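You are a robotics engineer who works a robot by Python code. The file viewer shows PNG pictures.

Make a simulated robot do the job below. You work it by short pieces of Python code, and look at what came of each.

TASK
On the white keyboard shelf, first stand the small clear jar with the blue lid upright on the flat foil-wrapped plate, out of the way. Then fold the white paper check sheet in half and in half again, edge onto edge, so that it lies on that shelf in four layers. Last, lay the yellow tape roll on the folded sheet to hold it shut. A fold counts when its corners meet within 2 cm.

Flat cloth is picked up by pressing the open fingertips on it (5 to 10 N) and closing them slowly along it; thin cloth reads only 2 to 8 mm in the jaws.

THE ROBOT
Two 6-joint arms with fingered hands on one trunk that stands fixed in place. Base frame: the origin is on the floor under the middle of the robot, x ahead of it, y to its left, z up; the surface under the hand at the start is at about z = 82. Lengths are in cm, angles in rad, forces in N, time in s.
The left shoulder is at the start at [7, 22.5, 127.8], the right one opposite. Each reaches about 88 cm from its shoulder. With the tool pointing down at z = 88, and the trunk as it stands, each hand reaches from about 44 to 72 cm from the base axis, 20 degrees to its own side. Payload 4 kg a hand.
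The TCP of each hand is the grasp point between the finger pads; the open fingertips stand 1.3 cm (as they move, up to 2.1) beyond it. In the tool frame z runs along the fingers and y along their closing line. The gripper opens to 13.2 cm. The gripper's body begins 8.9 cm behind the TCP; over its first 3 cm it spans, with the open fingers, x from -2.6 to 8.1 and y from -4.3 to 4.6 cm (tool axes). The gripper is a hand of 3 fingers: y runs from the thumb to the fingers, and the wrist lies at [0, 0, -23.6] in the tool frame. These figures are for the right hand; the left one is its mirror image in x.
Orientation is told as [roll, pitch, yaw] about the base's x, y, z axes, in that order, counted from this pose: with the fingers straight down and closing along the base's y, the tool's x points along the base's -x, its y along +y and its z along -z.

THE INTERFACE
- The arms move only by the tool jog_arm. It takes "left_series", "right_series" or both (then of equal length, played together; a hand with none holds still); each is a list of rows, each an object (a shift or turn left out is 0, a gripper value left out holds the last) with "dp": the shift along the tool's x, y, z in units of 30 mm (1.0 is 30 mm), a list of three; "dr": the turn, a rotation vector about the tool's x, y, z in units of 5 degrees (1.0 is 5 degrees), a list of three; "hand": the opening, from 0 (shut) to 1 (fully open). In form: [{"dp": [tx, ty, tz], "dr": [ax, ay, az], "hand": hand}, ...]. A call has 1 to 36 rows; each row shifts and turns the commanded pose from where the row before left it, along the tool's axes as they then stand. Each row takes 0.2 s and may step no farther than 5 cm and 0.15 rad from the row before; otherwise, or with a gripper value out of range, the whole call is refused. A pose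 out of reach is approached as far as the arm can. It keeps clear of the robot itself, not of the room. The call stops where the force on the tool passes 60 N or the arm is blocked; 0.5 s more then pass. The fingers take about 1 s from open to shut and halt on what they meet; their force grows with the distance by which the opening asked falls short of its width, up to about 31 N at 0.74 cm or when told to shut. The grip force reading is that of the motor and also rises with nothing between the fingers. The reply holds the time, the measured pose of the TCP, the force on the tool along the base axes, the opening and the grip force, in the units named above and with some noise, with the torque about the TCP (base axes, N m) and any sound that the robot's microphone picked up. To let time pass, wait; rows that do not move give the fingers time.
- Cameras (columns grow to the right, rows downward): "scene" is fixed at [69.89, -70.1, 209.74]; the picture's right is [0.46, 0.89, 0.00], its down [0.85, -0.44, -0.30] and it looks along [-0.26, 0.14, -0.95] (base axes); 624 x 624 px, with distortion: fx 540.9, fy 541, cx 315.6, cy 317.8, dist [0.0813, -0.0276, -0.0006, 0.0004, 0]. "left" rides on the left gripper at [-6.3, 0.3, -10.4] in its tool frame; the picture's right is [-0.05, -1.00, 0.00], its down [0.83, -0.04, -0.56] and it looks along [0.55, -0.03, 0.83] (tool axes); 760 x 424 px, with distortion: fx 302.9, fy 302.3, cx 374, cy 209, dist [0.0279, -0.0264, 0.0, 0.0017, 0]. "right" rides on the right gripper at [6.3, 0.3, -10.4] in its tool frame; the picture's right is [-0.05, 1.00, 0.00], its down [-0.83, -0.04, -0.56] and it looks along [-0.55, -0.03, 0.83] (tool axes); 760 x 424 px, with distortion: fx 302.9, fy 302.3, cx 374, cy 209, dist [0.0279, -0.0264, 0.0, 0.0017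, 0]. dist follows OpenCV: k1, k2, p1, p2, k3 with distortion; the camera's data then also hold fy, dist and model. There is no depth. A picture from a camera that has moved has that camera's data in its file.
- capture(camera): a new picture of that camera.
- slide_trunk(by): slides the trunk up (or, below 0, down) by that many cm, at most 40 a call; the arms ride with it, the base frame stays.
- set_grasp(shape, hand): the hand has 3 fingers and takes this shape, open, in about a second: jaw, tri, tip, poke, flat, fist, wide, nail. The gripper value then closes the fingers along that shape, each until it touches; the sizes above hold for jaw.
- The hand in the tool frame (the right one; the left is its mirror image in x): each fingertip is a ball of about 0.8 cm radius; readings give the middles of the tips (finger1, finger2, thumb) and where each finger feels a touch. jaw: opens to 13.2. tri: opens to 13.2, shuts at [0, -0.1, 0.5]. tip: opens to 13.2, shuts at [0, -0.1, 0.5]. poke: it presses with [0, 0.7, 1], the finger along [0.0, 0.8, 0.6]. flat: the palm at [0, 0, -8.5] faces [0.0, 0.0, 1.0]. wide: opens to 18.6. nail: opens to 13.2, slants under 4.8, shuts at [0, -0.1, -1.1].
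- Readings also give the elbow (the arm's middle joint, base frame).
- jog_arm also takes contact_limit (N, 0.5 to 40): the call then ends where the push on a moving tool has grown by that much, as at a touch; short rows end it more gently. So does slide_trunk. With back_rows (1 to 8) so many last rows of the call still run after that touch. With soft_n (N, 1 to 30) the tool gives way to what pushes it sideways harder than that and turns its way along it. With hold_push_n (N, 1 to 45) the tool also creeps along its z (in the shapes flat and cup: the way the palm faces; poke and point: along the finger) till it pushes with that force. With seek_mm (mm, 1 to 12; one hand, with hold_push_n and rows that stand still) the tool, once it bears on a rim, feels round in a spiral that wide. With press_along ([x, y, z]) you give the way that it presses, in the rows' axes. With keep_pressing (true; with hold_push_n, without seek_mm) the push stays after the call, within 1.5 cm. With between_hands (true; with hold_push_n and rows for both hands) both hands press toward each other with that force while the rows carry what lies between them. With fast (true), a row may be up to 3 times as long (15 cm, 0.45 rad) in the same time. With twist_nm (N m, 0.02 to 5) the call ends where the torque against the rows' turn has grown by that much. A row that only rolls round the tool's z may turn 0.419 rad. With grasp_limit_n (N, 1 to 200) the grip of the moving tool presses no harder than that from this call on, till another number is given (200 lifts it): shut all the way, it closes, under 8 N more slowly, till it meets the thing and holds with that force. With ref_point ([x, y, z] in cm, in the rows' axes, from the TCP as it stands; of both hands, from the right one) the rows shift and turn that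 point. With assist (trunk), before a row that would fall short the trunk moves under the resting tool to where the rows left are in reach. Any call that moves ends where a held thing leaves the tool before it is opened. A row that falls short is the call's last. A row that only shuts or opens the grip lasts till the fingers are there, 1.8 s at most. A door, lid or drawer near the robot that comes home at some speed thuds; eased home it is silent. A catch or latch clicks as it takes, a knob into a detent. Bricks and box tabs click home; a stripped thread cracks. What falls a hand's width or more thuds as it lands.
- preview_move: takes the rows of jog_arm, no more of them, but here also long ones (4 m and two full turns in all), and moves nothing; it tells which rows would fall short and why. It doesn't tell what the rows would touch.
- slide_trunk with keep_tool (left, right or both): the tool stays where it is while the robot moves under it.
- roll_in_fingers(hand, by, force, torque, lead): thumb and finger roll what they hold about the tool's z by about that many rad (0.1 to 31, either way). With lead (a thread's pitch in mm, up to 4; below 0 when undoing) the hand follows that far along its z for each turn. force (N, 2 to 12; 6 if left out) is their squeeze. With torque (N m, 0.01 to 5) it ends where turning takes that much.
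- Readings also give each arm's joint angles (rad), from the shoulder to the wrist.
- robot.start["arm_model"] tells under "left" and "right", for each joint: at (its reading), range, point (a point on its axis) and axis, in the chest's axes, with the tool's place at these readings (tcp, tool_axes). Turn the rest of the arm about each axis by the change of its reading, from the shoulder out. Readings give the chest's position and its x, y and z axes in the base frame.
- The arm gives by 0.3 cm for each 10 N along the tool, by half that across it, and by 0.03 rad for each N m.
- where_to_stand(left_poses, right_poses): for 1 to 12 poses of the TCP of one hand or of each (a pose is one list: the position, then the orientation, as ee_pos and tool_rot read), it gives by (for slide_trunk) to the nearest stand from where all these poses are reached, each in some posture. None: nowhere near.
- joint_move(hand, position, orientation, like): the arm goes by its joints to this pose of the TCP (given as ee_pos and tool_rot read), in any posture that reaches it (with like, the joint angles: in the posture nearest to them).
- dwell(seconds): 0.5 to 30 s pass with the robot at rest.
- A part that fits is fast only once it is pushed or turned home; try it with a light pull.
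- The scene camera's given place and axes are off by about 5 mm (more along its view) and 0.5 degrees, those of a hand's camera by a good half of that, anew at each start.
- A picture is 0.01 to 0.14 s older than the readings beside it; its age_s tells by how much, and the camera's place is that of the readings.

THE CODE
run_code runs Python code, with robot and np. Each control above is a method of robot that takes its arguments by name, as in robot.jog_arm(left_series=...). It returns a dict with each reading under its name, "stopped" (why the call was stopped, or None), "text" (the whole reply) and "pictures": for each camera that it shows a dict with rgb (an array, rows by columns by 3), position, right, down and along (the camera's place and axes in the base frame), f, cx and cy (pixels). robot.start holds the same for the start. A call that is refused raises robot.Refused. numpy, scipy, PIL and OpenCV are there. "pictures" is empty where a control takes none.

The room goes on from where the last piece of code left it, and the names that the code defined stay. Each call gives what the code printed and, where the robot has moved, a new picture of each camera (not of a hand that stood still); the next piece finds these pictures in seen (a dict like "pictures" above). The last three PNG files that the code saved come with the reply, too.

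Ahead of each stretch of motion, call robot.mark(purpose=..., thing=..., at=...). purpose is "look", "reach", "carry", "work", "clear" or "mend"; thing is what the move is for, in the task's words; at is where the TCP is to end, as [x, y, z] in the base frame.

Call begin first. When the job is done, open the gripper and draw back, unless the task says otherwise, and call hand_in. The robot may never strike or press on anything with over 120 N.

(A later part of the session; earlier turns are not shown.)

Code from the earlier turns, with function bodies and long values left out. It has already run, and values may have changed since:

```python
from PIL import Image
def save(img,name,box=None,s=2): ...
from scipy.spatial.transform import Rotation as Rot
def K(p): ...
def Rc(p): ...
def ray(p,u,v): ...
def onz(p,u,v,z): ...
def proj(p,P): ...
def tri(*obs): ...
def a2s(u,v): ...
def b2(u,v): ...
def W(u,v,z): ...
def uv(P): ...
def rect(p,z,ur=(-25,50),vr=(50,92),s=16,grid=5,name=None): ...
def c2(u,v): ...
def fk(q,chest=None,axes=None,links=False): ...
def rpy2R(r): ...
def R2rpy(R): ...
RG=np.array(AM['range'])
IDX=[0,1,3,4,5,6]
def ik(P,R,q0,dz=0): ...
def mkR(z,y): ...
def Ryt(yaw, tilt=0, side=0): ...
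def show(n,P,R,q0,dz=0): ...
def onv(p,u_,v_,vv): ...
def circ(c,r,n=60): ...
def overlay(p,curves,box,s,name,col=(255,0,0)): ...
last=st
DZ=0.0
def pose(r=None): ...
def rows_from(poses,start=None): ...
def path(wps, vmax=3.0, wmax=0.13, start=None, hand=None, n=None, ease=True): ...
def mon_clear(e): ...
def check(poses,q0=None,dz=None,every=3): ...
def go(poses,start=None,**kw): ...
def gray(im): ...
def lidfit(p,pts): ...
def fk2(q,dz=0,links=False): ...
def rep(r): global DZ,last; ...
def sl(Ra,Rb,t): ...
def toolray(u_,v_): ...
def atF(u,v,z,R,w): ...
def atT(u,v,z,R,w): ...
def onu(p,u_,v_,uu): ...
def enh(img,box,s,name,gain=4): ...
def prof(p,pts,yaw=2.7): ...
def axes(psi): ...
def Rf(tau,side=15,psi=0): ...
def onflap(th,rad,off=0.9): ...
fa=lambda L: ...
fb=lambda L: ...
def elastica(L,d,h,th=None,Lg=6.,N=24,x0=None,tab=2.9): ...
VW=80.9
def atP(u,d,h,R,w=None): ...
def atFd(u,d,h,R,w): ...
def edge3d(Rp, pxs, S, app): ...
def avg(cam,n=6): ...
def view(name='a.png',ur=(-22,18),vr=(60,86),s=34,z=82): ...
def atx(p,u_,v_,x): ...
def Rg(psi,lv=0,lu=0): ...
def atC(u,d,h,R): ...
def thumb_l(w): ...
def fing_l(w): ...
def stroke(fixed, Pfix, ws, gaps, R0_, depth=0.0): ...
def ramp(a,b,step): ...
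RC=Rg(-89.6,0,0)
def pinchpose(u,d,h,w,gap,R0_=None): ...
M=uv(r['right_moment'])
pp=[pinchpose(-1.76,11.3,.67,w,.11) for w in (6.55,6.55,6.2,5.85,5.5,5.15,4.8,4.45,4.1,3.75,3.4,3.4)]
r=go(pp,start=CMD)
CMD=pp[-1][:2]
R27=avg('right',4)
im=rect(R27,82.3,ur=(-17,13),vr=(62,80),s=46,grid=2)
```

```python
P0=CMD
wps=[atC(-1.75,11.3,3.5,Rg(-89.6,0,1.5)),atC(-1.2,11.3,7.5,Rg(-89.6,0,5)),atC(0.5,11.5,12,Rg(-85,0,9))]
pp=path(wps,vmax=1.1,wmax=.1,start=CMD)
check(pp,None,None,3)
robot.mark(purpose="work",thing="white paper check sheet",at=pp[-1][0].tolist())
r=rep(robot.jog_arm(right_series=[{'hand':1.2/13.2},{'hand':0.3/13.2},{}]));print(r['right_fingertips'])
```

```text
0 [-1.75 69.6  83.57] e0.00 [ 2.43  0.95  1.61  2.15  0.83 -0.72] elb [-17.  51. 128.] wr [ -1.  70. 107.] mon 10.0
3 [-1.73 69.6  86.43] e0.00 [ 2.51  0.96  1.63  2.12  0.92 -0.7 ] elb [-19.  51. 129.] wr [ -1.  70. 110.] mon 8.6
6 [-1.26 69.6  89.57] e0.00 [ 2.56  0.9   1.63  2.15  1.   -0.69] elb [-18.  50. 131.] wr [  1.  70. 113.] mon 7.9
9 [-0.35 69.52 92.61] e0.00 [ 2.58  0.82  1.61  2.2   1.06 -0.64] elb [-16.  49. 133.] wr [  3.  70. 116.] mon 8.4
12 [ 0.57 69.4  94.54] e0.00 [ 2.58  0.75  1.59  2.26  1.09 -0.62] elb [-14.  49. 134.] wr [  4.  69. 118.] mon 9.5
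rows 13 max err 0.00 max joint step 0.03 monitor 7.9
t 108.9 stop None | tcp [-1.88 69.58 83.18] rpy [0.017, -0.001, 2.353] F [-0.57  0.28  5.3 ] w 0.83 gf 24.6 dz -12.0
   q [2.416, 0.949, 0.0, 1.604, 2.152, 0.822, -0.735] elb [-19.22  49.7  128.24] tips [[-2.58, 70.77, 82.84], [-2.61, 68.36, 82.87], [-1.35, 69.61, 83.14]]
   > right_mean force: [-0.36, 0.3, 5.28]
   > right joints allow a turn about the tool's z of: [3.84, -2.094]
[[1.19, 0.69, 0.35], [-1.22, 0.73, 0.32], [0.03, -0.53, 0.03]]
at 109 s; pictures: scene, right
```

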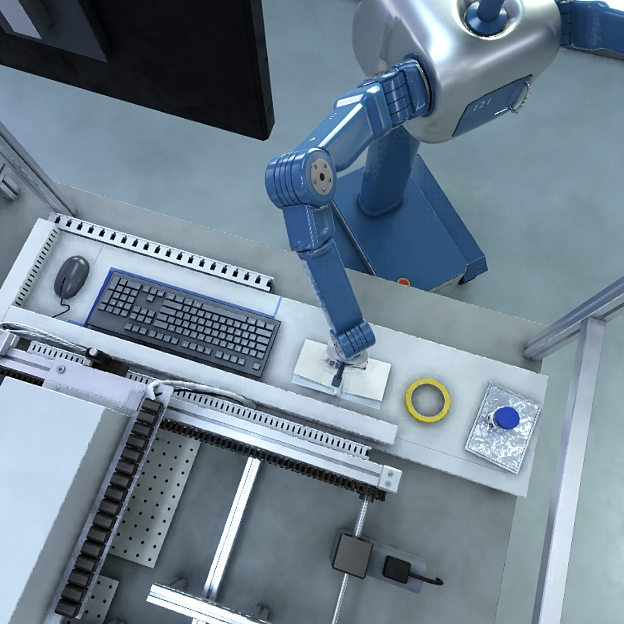

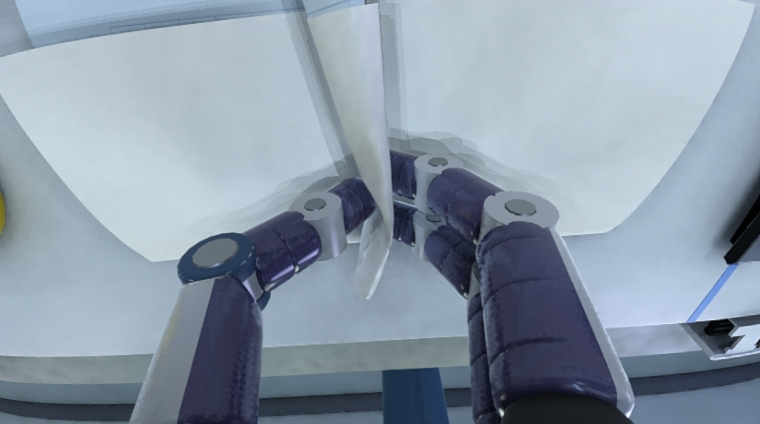

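```python
print(CMD)
print(len(pp))
for p in pp: print(np.round(uv(p[0]),2), p[2:] )
```

```text
(array([ 47.98, -50.45,  83.22]), array([[ 0.7 , -0.71, -0.02],
       [-0.71, -0.7 , -0.02],
       [ 0.  ,  0.02, -1.  ]]))
13
[-1.75 69.6  83.57] (None,)
[-1.75 69.6  84.31] (None,)
[-1.74 69.6  85.37] (None,)
[-1.73 69.6  86.43] (None,)
[-1.63 69.6  87.48] (None,)
[-1.47 69.6  88.53] (None,)
[-1.26 69.6  89.57] (None,)
[-1.03 69.6  90.6 ] (None,)
[-0.73 69.57 91.62] (None,)
[-0.35 69.52 92.61] (None,)
[ 0.08 69.47 93.57] (None,)
[ 0.41 69.42 94.24] (None,)
[ 0.57 69.4  94.54] (None,)
at 109 s; pictures: none, as the robot has not moved
```

```python
S=avg('scene',4);Image.fromarray(S['rgb']).resize((1248,1248),Image.LANCZOS).save('s.png')
Rr=avg('right',4);Image.fromarray(Rr['rgb']).resize((1520,848),Image.LANCZOS).save('r.png')
view('a.png',ur=(-24,28),vr=(50,86),s=26)
print(last['text'])
```

```text
time: 108.9
left_ee_pos: [65.77, 22.55, 95.6]
left_tool_rot: [-0.001, 0.003, 0.002]
left_force: [0.0, 0.7, 0.5]
left_mean force: [0.06, 0.04, 0.39]
left_moment: [-0.02, -0.02, -0.03]
left_gripper_width: 13.19
left_grasp_force: 0.0
left_shape: jaw
left_fingertips: [[-1.17, 7.34, 0.54], [1.15, 7.42, 0.45], [0.0, -7.48, 0.37]]
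left_joint angles: [2.225, 0.0, 0.0, 1.157, 0.0, -1.052, 1.571]
left_elbow: [34.23, 22.57, 133.23]
right_ee_pos: [47.87, -50.53, 83.18]
right_tool_rot: [0.017, -0.001, 2.353]
right_force: [-0.2, -0.6, 5.3]
right_mean force: [-0.36, 0.3, 5.28]
right_moment: [-0.03, -0.02, -0.03]
right_gripper_width: 0.83
right_grasp_force: 24.6
right_shape: tip
right_fingertips: [[1.19, 0.69, 0.35], [-1.22, 0.73, 0.32], [0.03, -0.53, 0.03]]
right_joint angles: [2.416, 0.949, 0.0, 1.604, 2.152, 0.822, -0.735]
right_elbow: [21.55, -48.73, 128.24]
right joints allow a turn about the tool's z of: [3.84, -2.094]
trunk travel left (down, up): [-69.2, 14.8]
chest position: [2.26, 0.01, 115.8]
chest axes: [[0.9998, 0.0, -0.0187], [0.0, 1.0, -0.0005], [0.0187, 0.0005, 0.9998]]
at 109 s; pictures: s.png, r.png, a.png
```

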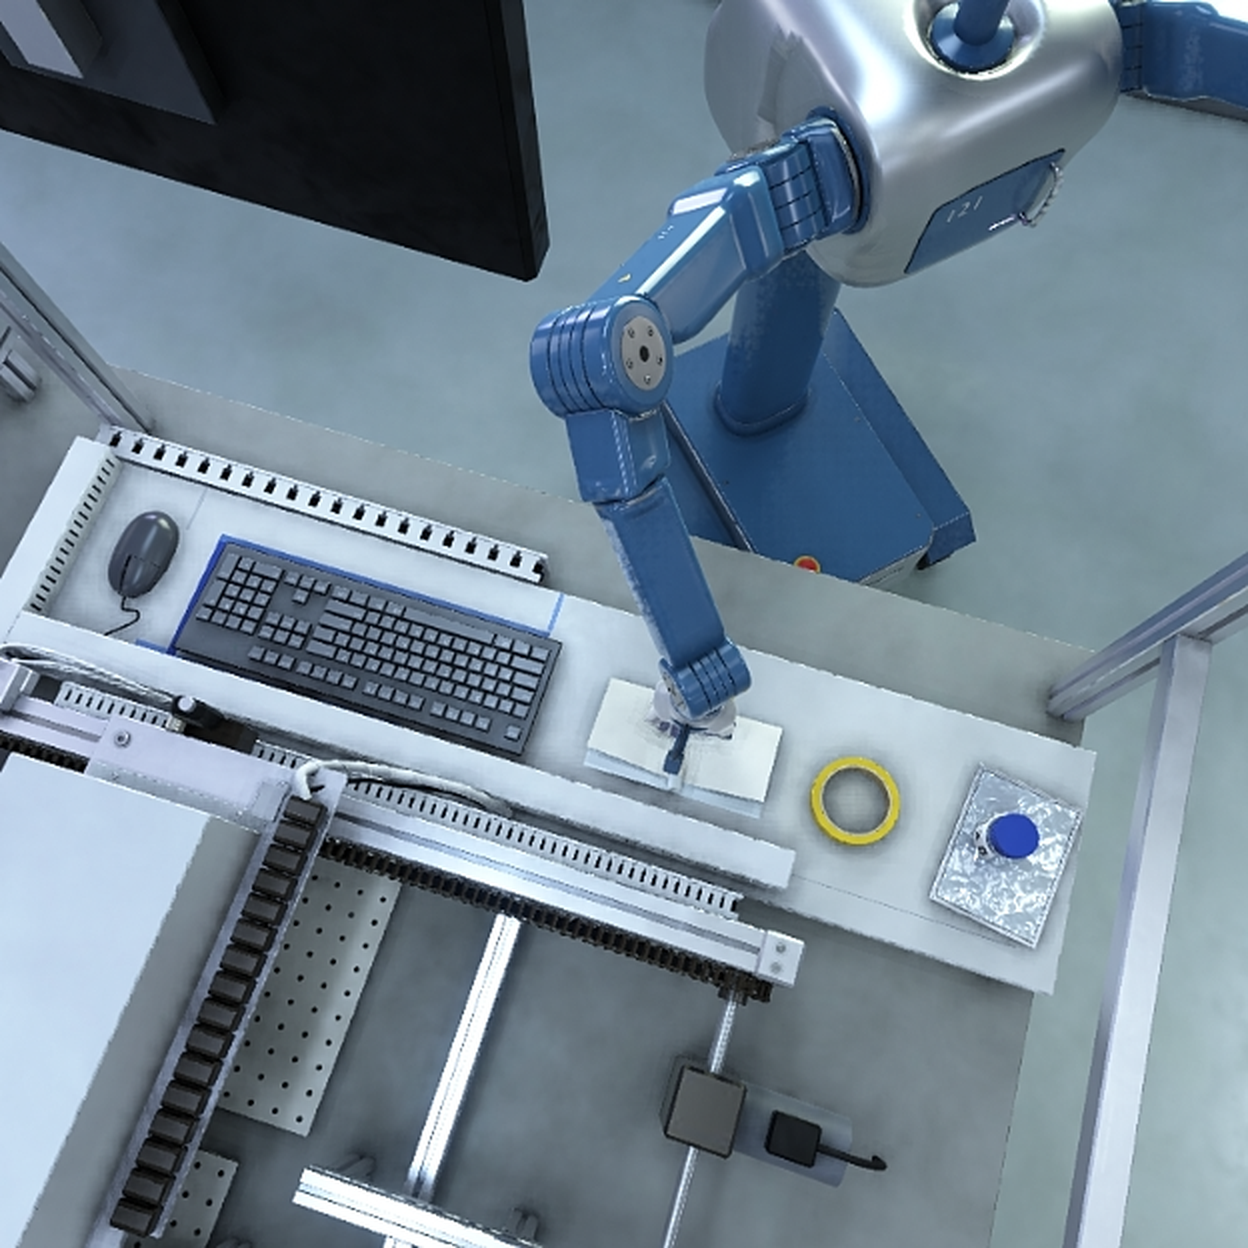

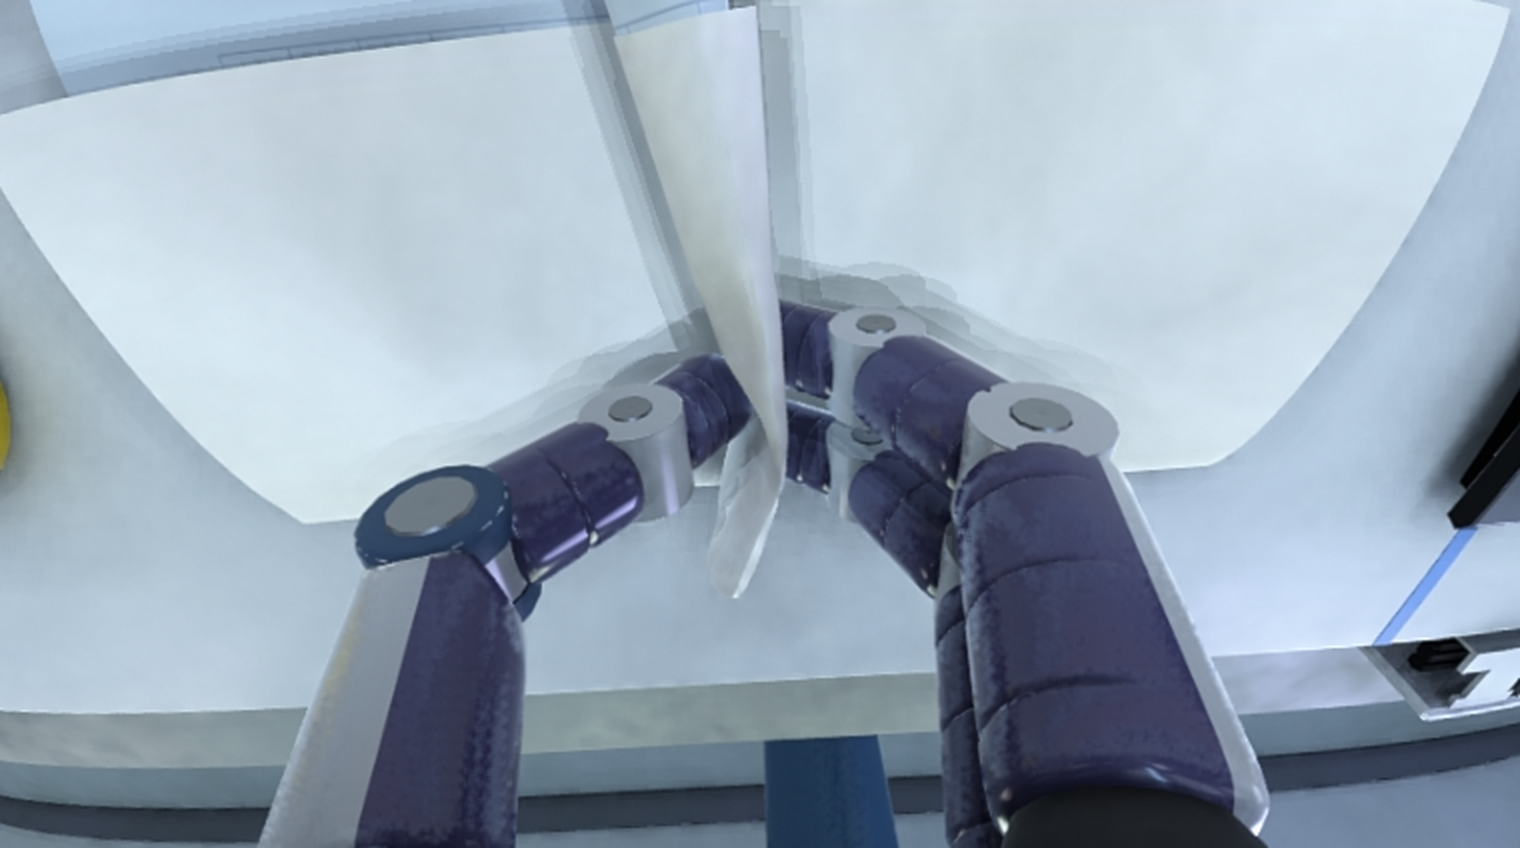

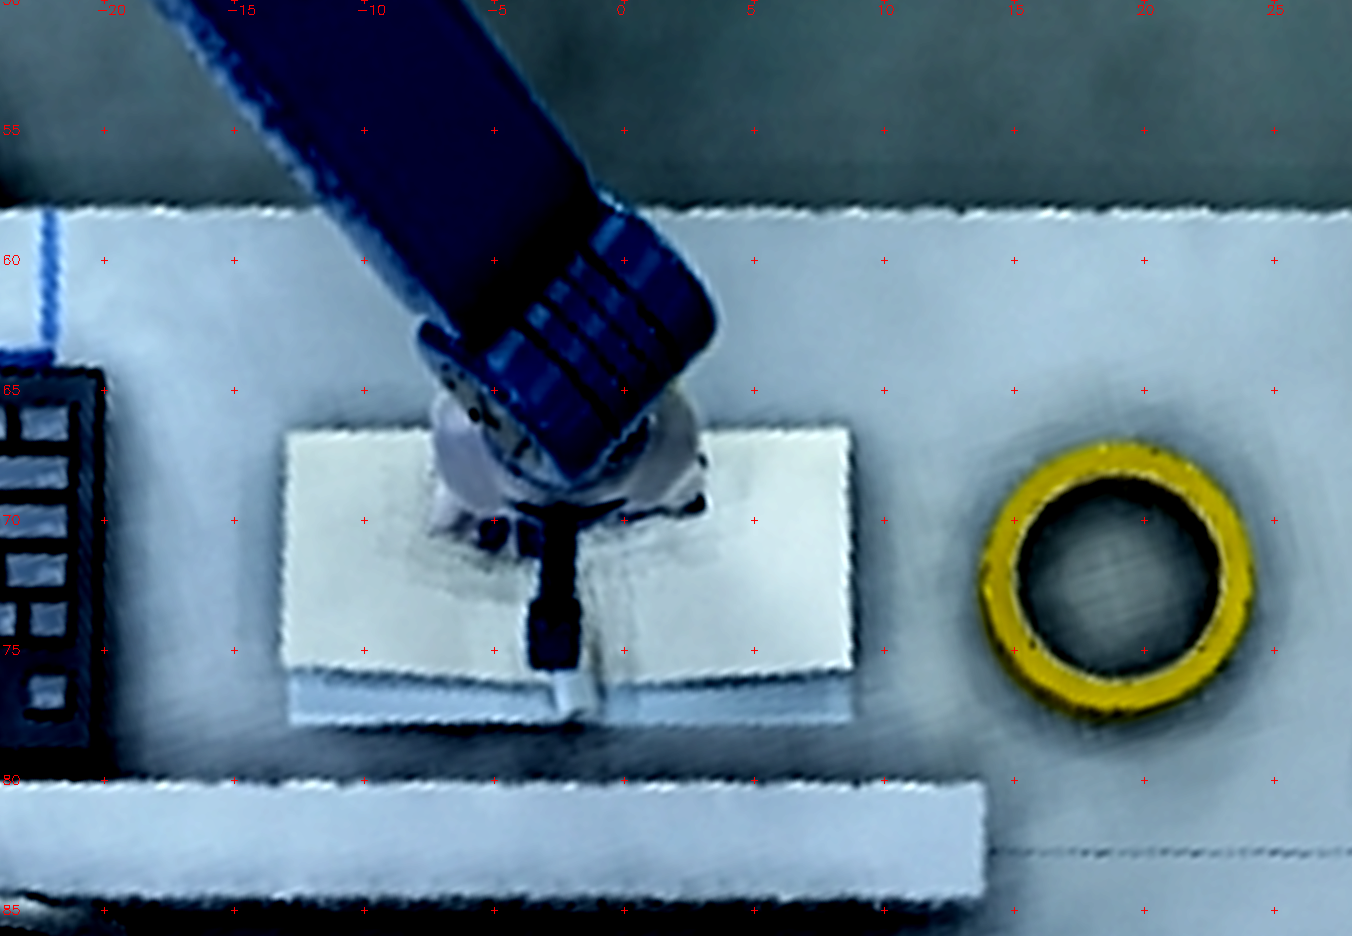

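```python
robot.mark(purpose="work",thing="white paper check sheet",at=[float(x) for x in pp[-1][0]])
go(pp,start=CMD); CMD=pp[-1][:2]
S=avg('scene',4)
Rr=avg('right',4);Image.fromarray(Rr['rgb']).resize((1520,848),Image.LANCZOS).save('r.png')
view('a.png',ur=(-24,28),vr=(50,86),s=26)
```

```text
t 112.2 stop None | tcp [ 0.47 69.36 94.48] rpy [0.156, 0.015, 2.277] F [ 0.07  0.49 -0.4 ] w 0.0 gf 0.5 dz -11.8
   q [2.588, 0.761, 0.0, 1.604, 2.243, 1.093, -0.614] elb [-16.11  46.94 134.24] tips [[-0.45, 70.46, 94.11], [-0.24, 68.14, 93.98], [1.22, 69.42, 93.94]]
   > right joints allow a turn about the tool's z of: [3.665, -2.269]
at 112 s; pictures: scene, right, r.png, a.png
```

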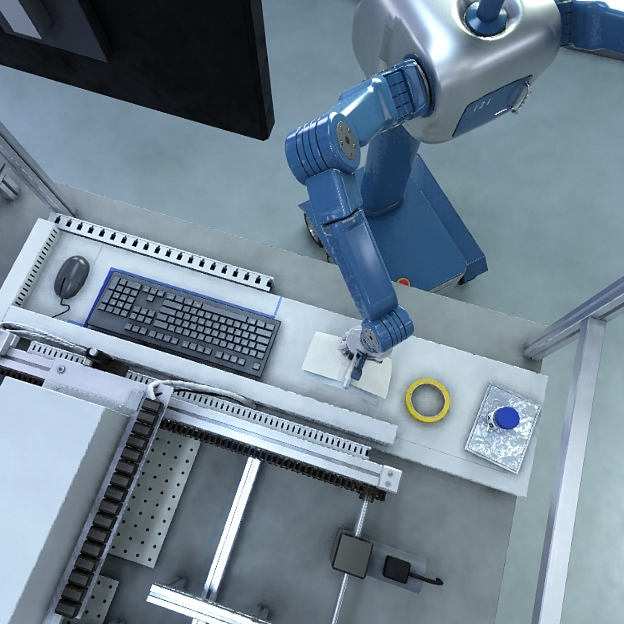

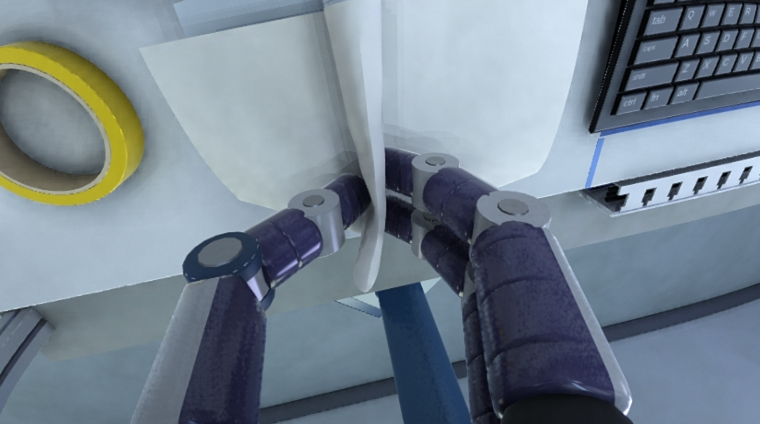

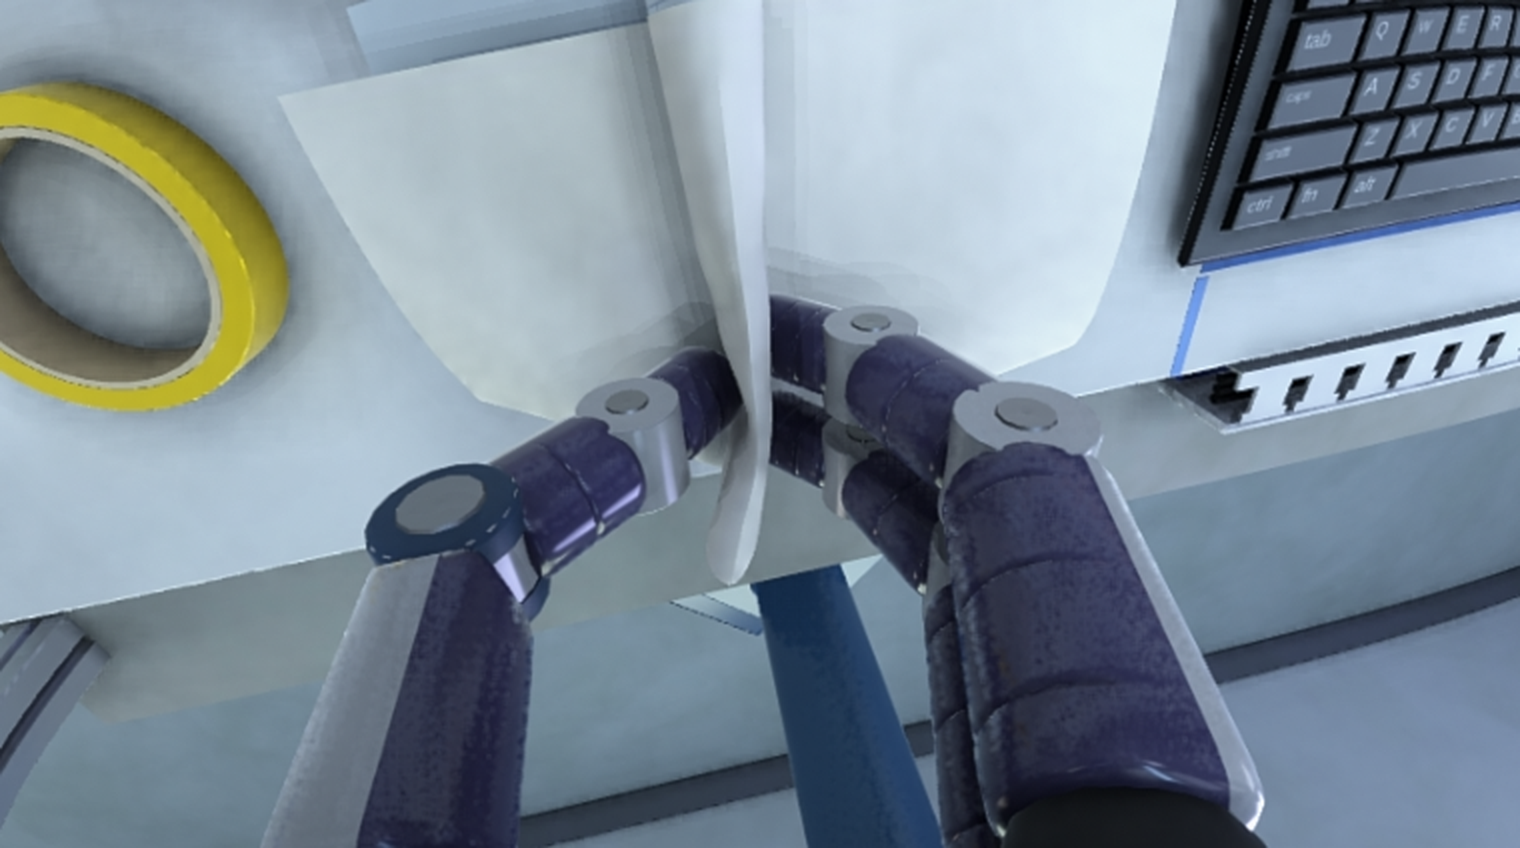

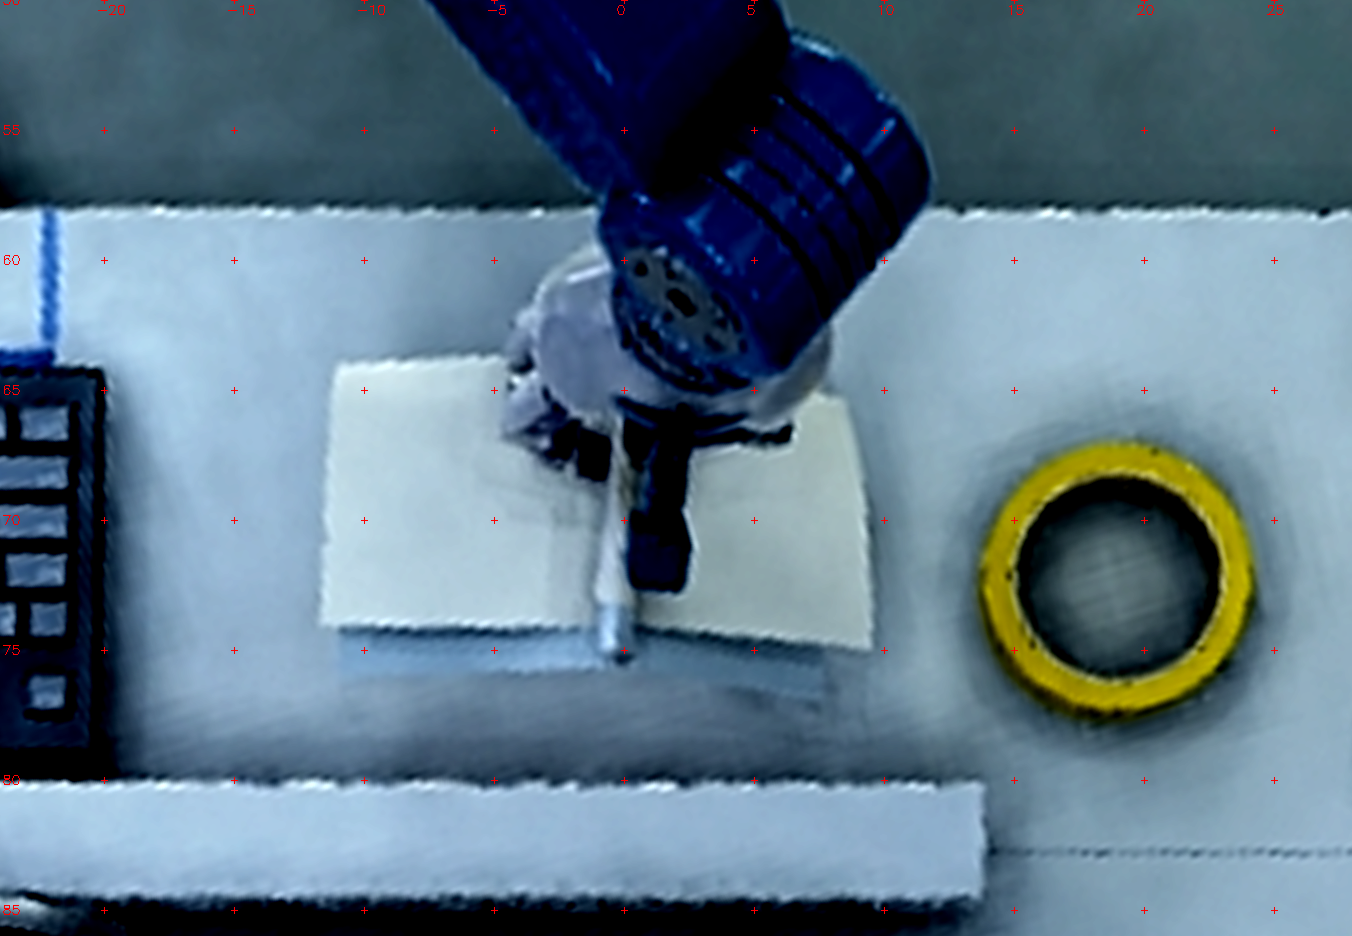

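```python
S=avg('scene',6);Rr=avg('right',6)
x0,y0=290,315
im=S['rgb'][y0:y0+100,x0:x0+120]
Image.fromarray(np.clip((im.astype(float)-90)*1.6,0,255).astype(np.uint8)).resize((1440,1200),Image.BICUBIC).save('s.png')
im=Rr['rgb']
Image.fromarray(np.clip((im.astype(float)-120)*2.2,0,255).astype(np.uint8)).resize((1520,848),Image.LANCZOS).save('r.png')
```

```text
at 112 s; pictures: s.png, r.png
```

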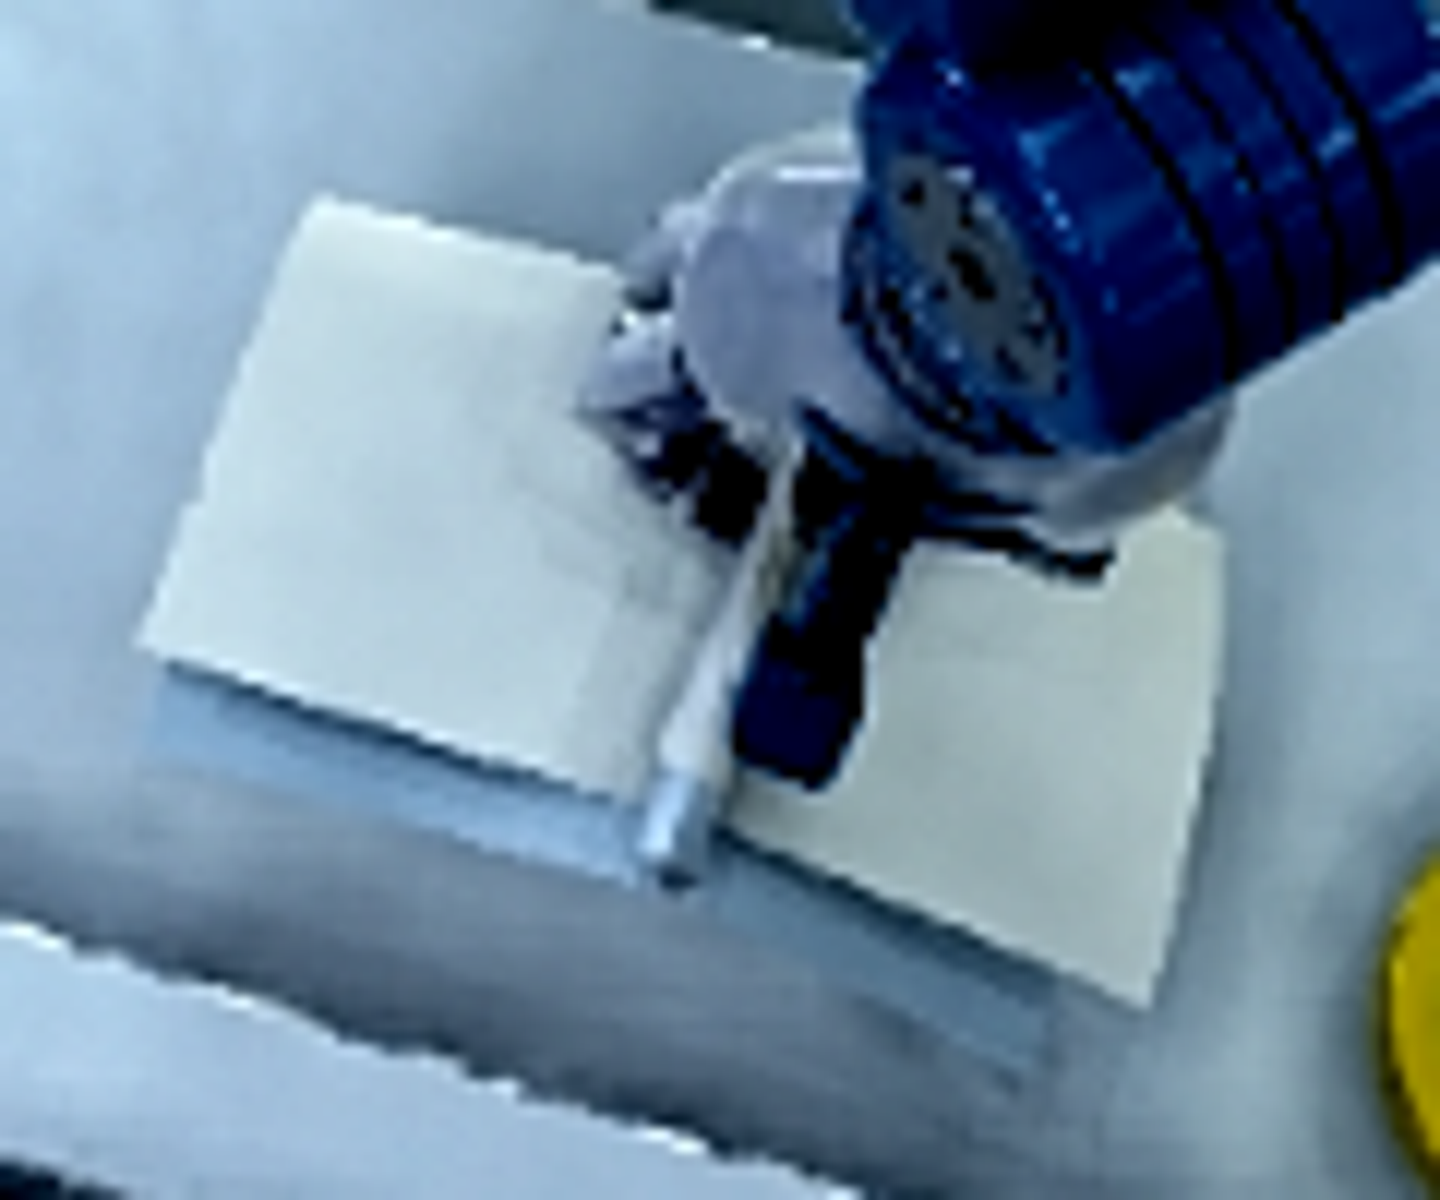

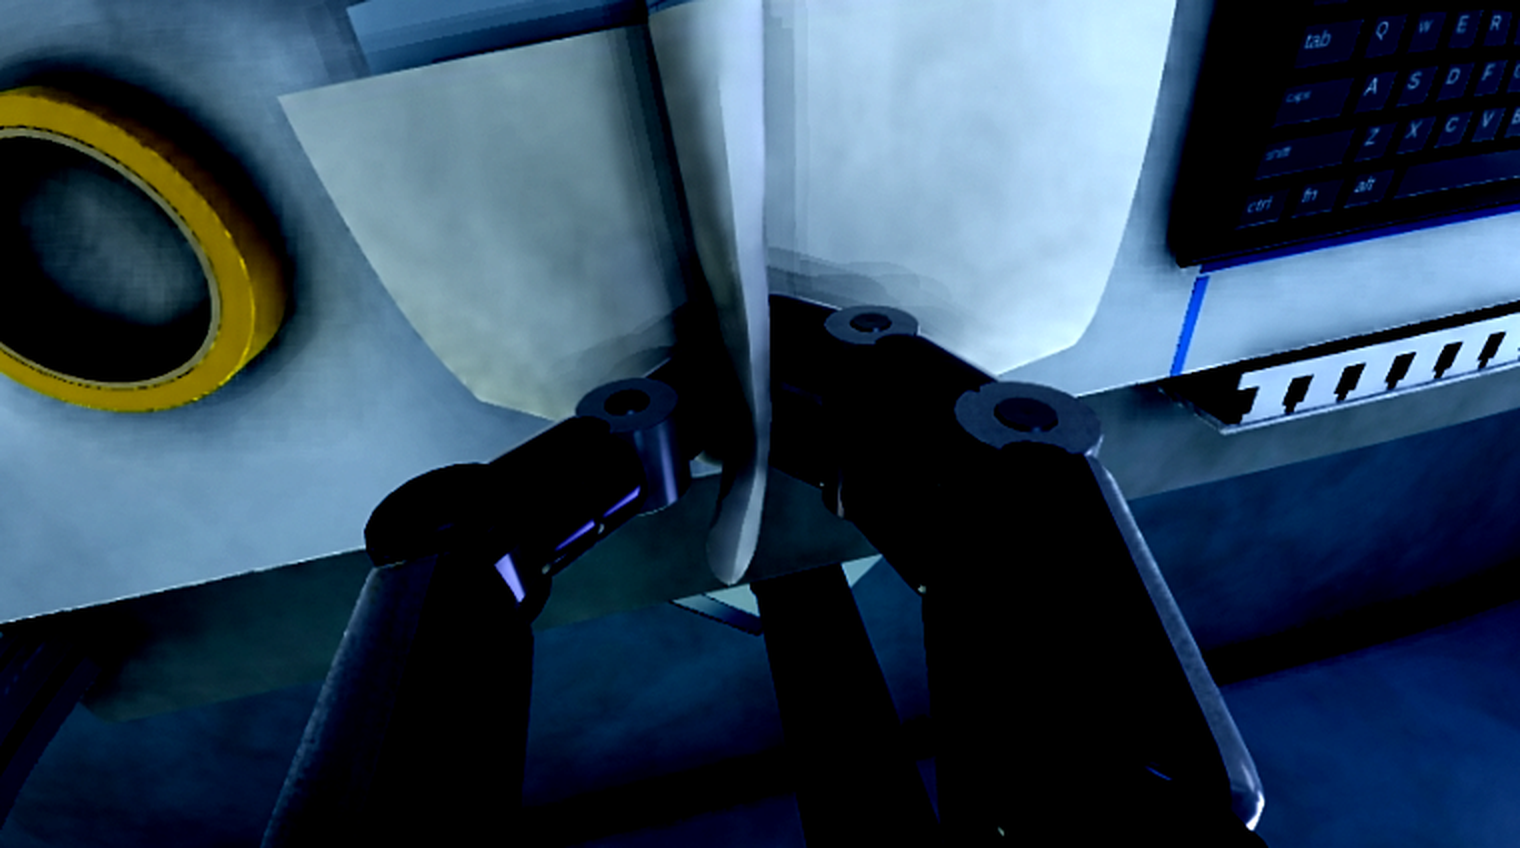

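```python
def sp(x,y): return (290+(x+.5)/12-.5,315+(y+.5)/12-.5)
def hp(x,y): return ((x+.5)/2-.5,(y+.5)/2-.5)
P,R=pose()
for n,a,b in [('RTfar',(1148,1010),(279,97)),('RBfar',(1030,1075),(348,8)),('Rnear',(1228,535),(480,400)),('Lnear',(318,198),(1078,344))]:
    X,e=tri((S,*sp(*a)),(Rr,*hp(*b)));print(n,uv(X),e,'tool',(R.T@(X-P)).round(2))
print(edge3d(Rr,[hp(279,97),hp(400,72),hp(520,48),hp(600,32),hp(640,25)],S,[uv(onz(S,*sp(*a),82))[:2] for a in [(720,825),(900,905),(1148,1010)]]).round(2))
print(last['text'])
```

```text
RTfar [ 9.24 75.75 87.71] [0.35, 0.35] tool [  5.57 -10.19   5.33]
RBfar [ 7.67 77.27 85.62] [0.37, 0.37] tool [ 7.18 -9.1   7.65]
Rnear [ 8.21 66.68 87.21] [0.0, 0.0] tool [-3.4  -8.53  5.97]
Lnear [-10.29  65.98  89.48] [0.14, 0.14] tool [-2.6  10.09  6.61]
[[11.12 75.41 84.18]
 [ 7.25 75.51 85.76]
 [ 3.81 75.6  88.02]
 [ 1.91 75.65 89.44]
 [ 1.07 75.65 89.97]]
time: 112.2
left_ee_pos: [65.98, 22.49, 95.58]
left_tool_rot: [-0.001, 0.003, 0.002]
left_force: [0.7, -0.2, -0.2]
left_moment: [0.03, -0.02, 0.02]
left_gripper_width: 13.19
left_grasp_force: 0.0
left_shape: jaw
left_fingertips: [[-1.17, 7.34, 0.54], [1.15, 7.42, 0.45], [0.0, -7.48, 0.37]]
left_joint angles: [2.225, 0.0, 0.0, 1.157, 0.0, -1.052, 1.571]
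left_elbow: [34.23, 22.57, 133.23]
right_ee_pos: [49.38, -48.71, 94.48]
right_tool_rot: [0.156, 0.015, 2.277]
right_force: [0.4, -0.3, -0.4]
right_moment: [0.03, 0.01, 0.01]
right_gripper_width: 0.0
right_grasp_force: 0.5
right_shape: tip
right_fingertips: [[1.16, 0.76, 0.51], [-1.17, 0.72, 0.6], [-0.01, -0.82, 0.42]]
right_joint angles: [2.588, 0.761, 0.0, 1.604, 2.243, 1.093, -0.614]
right_elbow: [21.8, -44.59, 134.24]
right joints allow a turn about the tool's z of: [3.665, -2.269]
trunk travel left (down, up): [-69.2, 14.8]
chest position: [2.23, -0.17, 116.0]
chest axes: [[0.9998, 0.0, -0.0191], [0.0, 1.0, 0.0], [0.0191, 0.0, 0.9998]]
at 112 s; pictures: none, as the robot has not moved
```

```python
q0=np.array(last['right_joint angles'])
def tst(u,v,h,R,q=None,dz=None):
    P,R=atC(u,VW-v,h,R);dz=DZ if dz is None else dz
    qn,e=ik(P,R,q0 if q is None else q,dz);L=fk2(qn,dz,True)[2]
    print((u,v,h),'e%.2f'%e,qn[IDX].round(2),'elb',uv(L[3]).round(0),'mon %.1f'%mon_clear(L[3]));return qn
print(RG)
print('front edge approach')
for u in (-2,3,7):
    for v,h,lv in [(49,6,0),(51,7,-20),(58,8,-15),(66,5,-10),(72,1,0),(72,1,-15),(70,1,-25)]:
        tst(u,v,h,Rg(0,lv,0))
print('tilt along u')
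for lu in (30,50,65,78): tst(-2,69,12,Rg(-90,0,lu))
print('tilt along v')
for lv in (30,50,65,78): tst(-2,69,12,Rg(0,lv,0))
rect(S,76,ur=(-30,30),vr=(35,65),s=20,name='a.png');
```

```text
[[-1.15  2.97]
 [-0.4   2.57]
 [ 0.    0.  ]
 [ 0.03  2.51]
 [-2.86  2.86]
 [-2.01  2.01]
 [-3.    3.  ]]
front edge approach
(-2, 49, 6) e2.28 [2.97 1.47 2.39 1.5  1.46 1.62] elb [-30.  48. 118.] mon 17.4
(-2, 51, 7) e0.74 [2.97 1.48 2.04 1.9  1.5  1.22] elb [-30.  48. 118.] mon 17.5
(-2, 58, 8) e0.00 [2.87 1.27 1.88 2.01 1.33 1.03] elb [-27.  48. 124.] mon 11.6
(-2, 66, 5) e0.00 [2.54 1.   1.61 2.27 1.06 0.75] elb [-20.  50. 128.] mon 8.2
(-2, 72, 1) e0.00 [2.36 0.92 1.5  2.28 0.82 0.71] elb [-16.  52. 127.] mon 11.0
(-2, 72, 1) e0.00 [2.11 0.79 1.14 2.77 1.12 0.33] elb [-11.  54. 125.] mon 17.1
(-2, 70, 1) e0.83 [2.04 0.77 1.07 2.86 1.27 0.28] elb [-10.  54. 123.] mon 18.7
(3, 49, 6) e0.00 [2.82 1.04 2.37 1.68 0.96 1.65] elb [-23.  48. 130.] mon 5.6
(3, 51, 7) e0.00 [2.68 0.95 2.02 2.31 1.03 1.03] elb [-20.  49. 131.] mon 5.7
(3, 58, 8) e0.00 [2.63 0.88 1.83 2.38 1.04 0.89] elb [-18.  49. 132.] mon 6.7
(3, 66, 5) e0.00 [2.41 0.78 1.56 2.52 0.96 0.68] elb [-13.  51. 131.] mon 11.7
(3, 72, 1) e0.00 [2.26 0.74 1.45 2.49 0.77 0.67] elb [-10.  52. 128.] mon 15.1
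(3, 72, 1) e0.50 [2.07 0.67 1.13 2.86 1.1  0.37] elb [ -7.  53. 125.] mon 20.0
(3, 70, 1) e2.46 [2.08 0.68 1.16 2.86 1.18 0.37] elb [ -7.  53. 125.] mon 19.6
(7, 49, 6) e0.00 [2.67 0.57 2.3  2.03 0.56 1.54] elb [-11.  46. 138.] mon 12.3
(7, 51, 7) e0.00 [2.56 0.68 1.96 2.62 0.88 0.87] elb [-12.  48. 135.] mon 11.2
(7, 58, 8) e0.00 [2.52 0.67 1.78 2.61 0.95 0.79] elb [-11.  49. 134.] mon 11.9
(7, 66, 5) e0.00 [2.33 0.64 1.51 2.69 0.93 0.64] elb [ -8.  51. 131.] mon 16.1
(7, 72, 1) e0.00 [2.19 0.61 1.39 2.65 0.76 0.64] elb [ -6.  52. 128.] mon 19.0
(7, 72, 1) e1.87 [2.08 0.59 1.17 2.86 1.03 0.45] elb [ -4.  53. 126.] mon 21.5
(7, 70, 1) e3.97 [2.1  0.6  1.21 2.86 1.1  0.44] elb [ -5.  53. 126.] mon 20.9
tilt along u
(-2, 69, 12) e0.00 [ 2.4   0.55  1.52  2.22  1.25 -0.62] elb [ -6.  49. 134.] mon 16.9
(-2, 69, 12) e0.00 [ 2.17  0.35  1.35  2.23  1.46 -0.59] elb [  2.  49. 130.] mon 25.8
(-2, 69, 12) e0.00 [ 1.99  0.27  1.2   2.18  1.64 -0.59] elb [  6.  50. 125.] mon 31.0
(-2, 69, 12) e0.00 [ 1.82  0.22  1.05  2.11  1.81 -0.61] elb [  8.  50. 120.] mon 34.9
tilt along v
(-2, 69, 12) e1.83 [2.97 1.3  2.12 1.16 1.26 1.52] elb [-28.  48. 124.] mon 11.9
(-2, 69, 12) e1.91 [2.92 1.57 2.33 0.53 1.52 1.7 ] elb [-30.  47. 115.] mon 20.6
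(-2, 69, 12) e1.10 [2.69 1.57 2.39 0.09 1.56 1.89] elb [-30.  47. 115.] mon 21.2
(-2, 69, 12) e0.00 [ 2.61  1.85  2.38 -0.37  1.53  1.76] elb [-33.  43. 107.] mon 29.4
at 112 s; pictures: a.png
```

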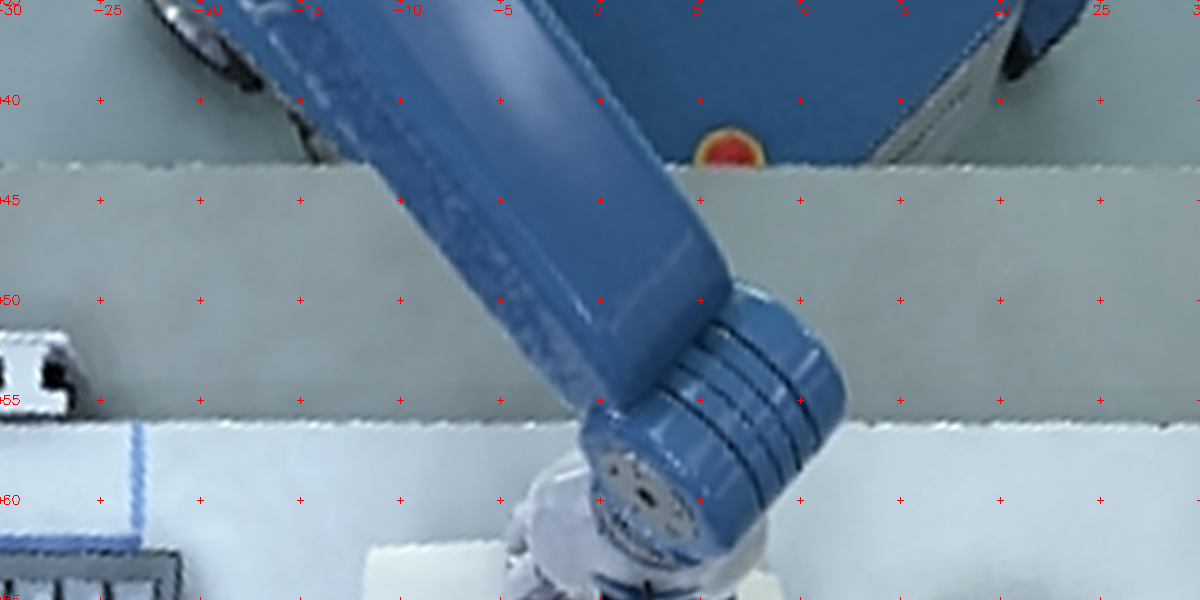

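```python
Rt=lambda lu,psi=-89.6: Rg(psi,0,lu)
pp=path([atC(-2.0,VW-68.2,13.3,Rt(42)),atC(-4.8,VW-66.8,12.6,Rt(85))],vmax=2.0,wmax=0.11,start=CMD)
check(pp,None,None,3)
pv=robot.preview_move(right_series=rows_from(pp,CMD));print(pv['text'][:600])
```

```text
0 [ 0.43 69.33 94.66] e0.00 [ 2.56  0.73  1.59  2.26  1.1  -0.61] elb [-13.  49. 134.] wr [  5.  69. 118.] mon 10.2
3 [-0.66 68.75 95.43] e0.00 [ 2.44  0.55  1.53  2.26  1.24 -0.6 ] elb [ -7.  49. 135.] wr [ 10.  69. 117.] mon 16.1
6 [-1.82 68.13 95.73] e0.00 [ 2.29  0.41  1.46  2.23  1.4  -0.57] elb [ -1.  49. 133.] wr [ 15.  68. 113.] mon 22.3
9 [-2.94 67.55 95.58] e0.00 [ 2.11  0.31  1.36  2.17  1.59 -0.53] elb [  4.  49. 129.] wr [ 18.  68. 107.] mon 27.9
12 [-4.   66.99 95.04] e0.00 [ 1.92  0.25  1.25  2.09  1.78 -0.5 ] elb [  6.  50. 123.] wr [ 19.  67. 100.] mon 32.5
14 [-4.35 66.8  94.74] e0.00 [ 1.84  0.24  1.2   2.05  1.85 -0.5 ] elb [  7.  50. 121.] wr [19. 67. 97.] mon 34.0
rows 15 max err 0.00 max joint step 0.07 monitor 10.2
every row is in reach
right fingertips at the last pose, as now bent (base frame): [[44.5, -51.7, 95.3], [42.7, -50.1, 95.3], [43.8, -50.7, 93.7]]
at 112 s; pictures: scene
```

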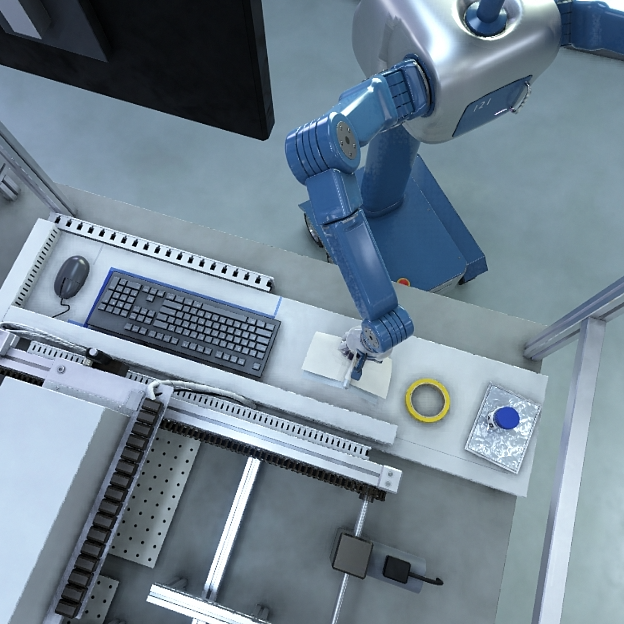

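```python
robot.mark(purpose="work",thing="white paper check sheet",at=[float(x) for x in pp[-1][0]])
go(pp,start=CMD); CMD=pp[-1][:2]
def look(ur=(-24,28),vr=(52,86)):
    global S,Rr
    Rr=avg('right',4);Image.fromarray(Rr['rgb']).resize((1520,848),Image.LANCZOS).save('r.png')
    S=view('a.png',ur=ur,vr=vr,s=26)
look()
```

```text
t 115.6 stop None | tcp [-4.55 66.91 94.6 ] rpy [1.483, 0.01, 2.357] F [-0.35 -0.07  0.3 ] w 0.0 gf 0.6 dz -11.8
   q [1.852, 0.248, 0.0, 1.216, 2.047, 1.84, -0.49] elb [  5.32  48.43 121.59] tips [[-5.13, 68.06, 95.32], [-5.22, 65.73, 95.25], [-4.9, 66.91, 93.75]]
   > right joints allow a turn about the tool's z of: [3.491, -2.443]
at 116 s; pictures: scene, right, r.png, a.png
```

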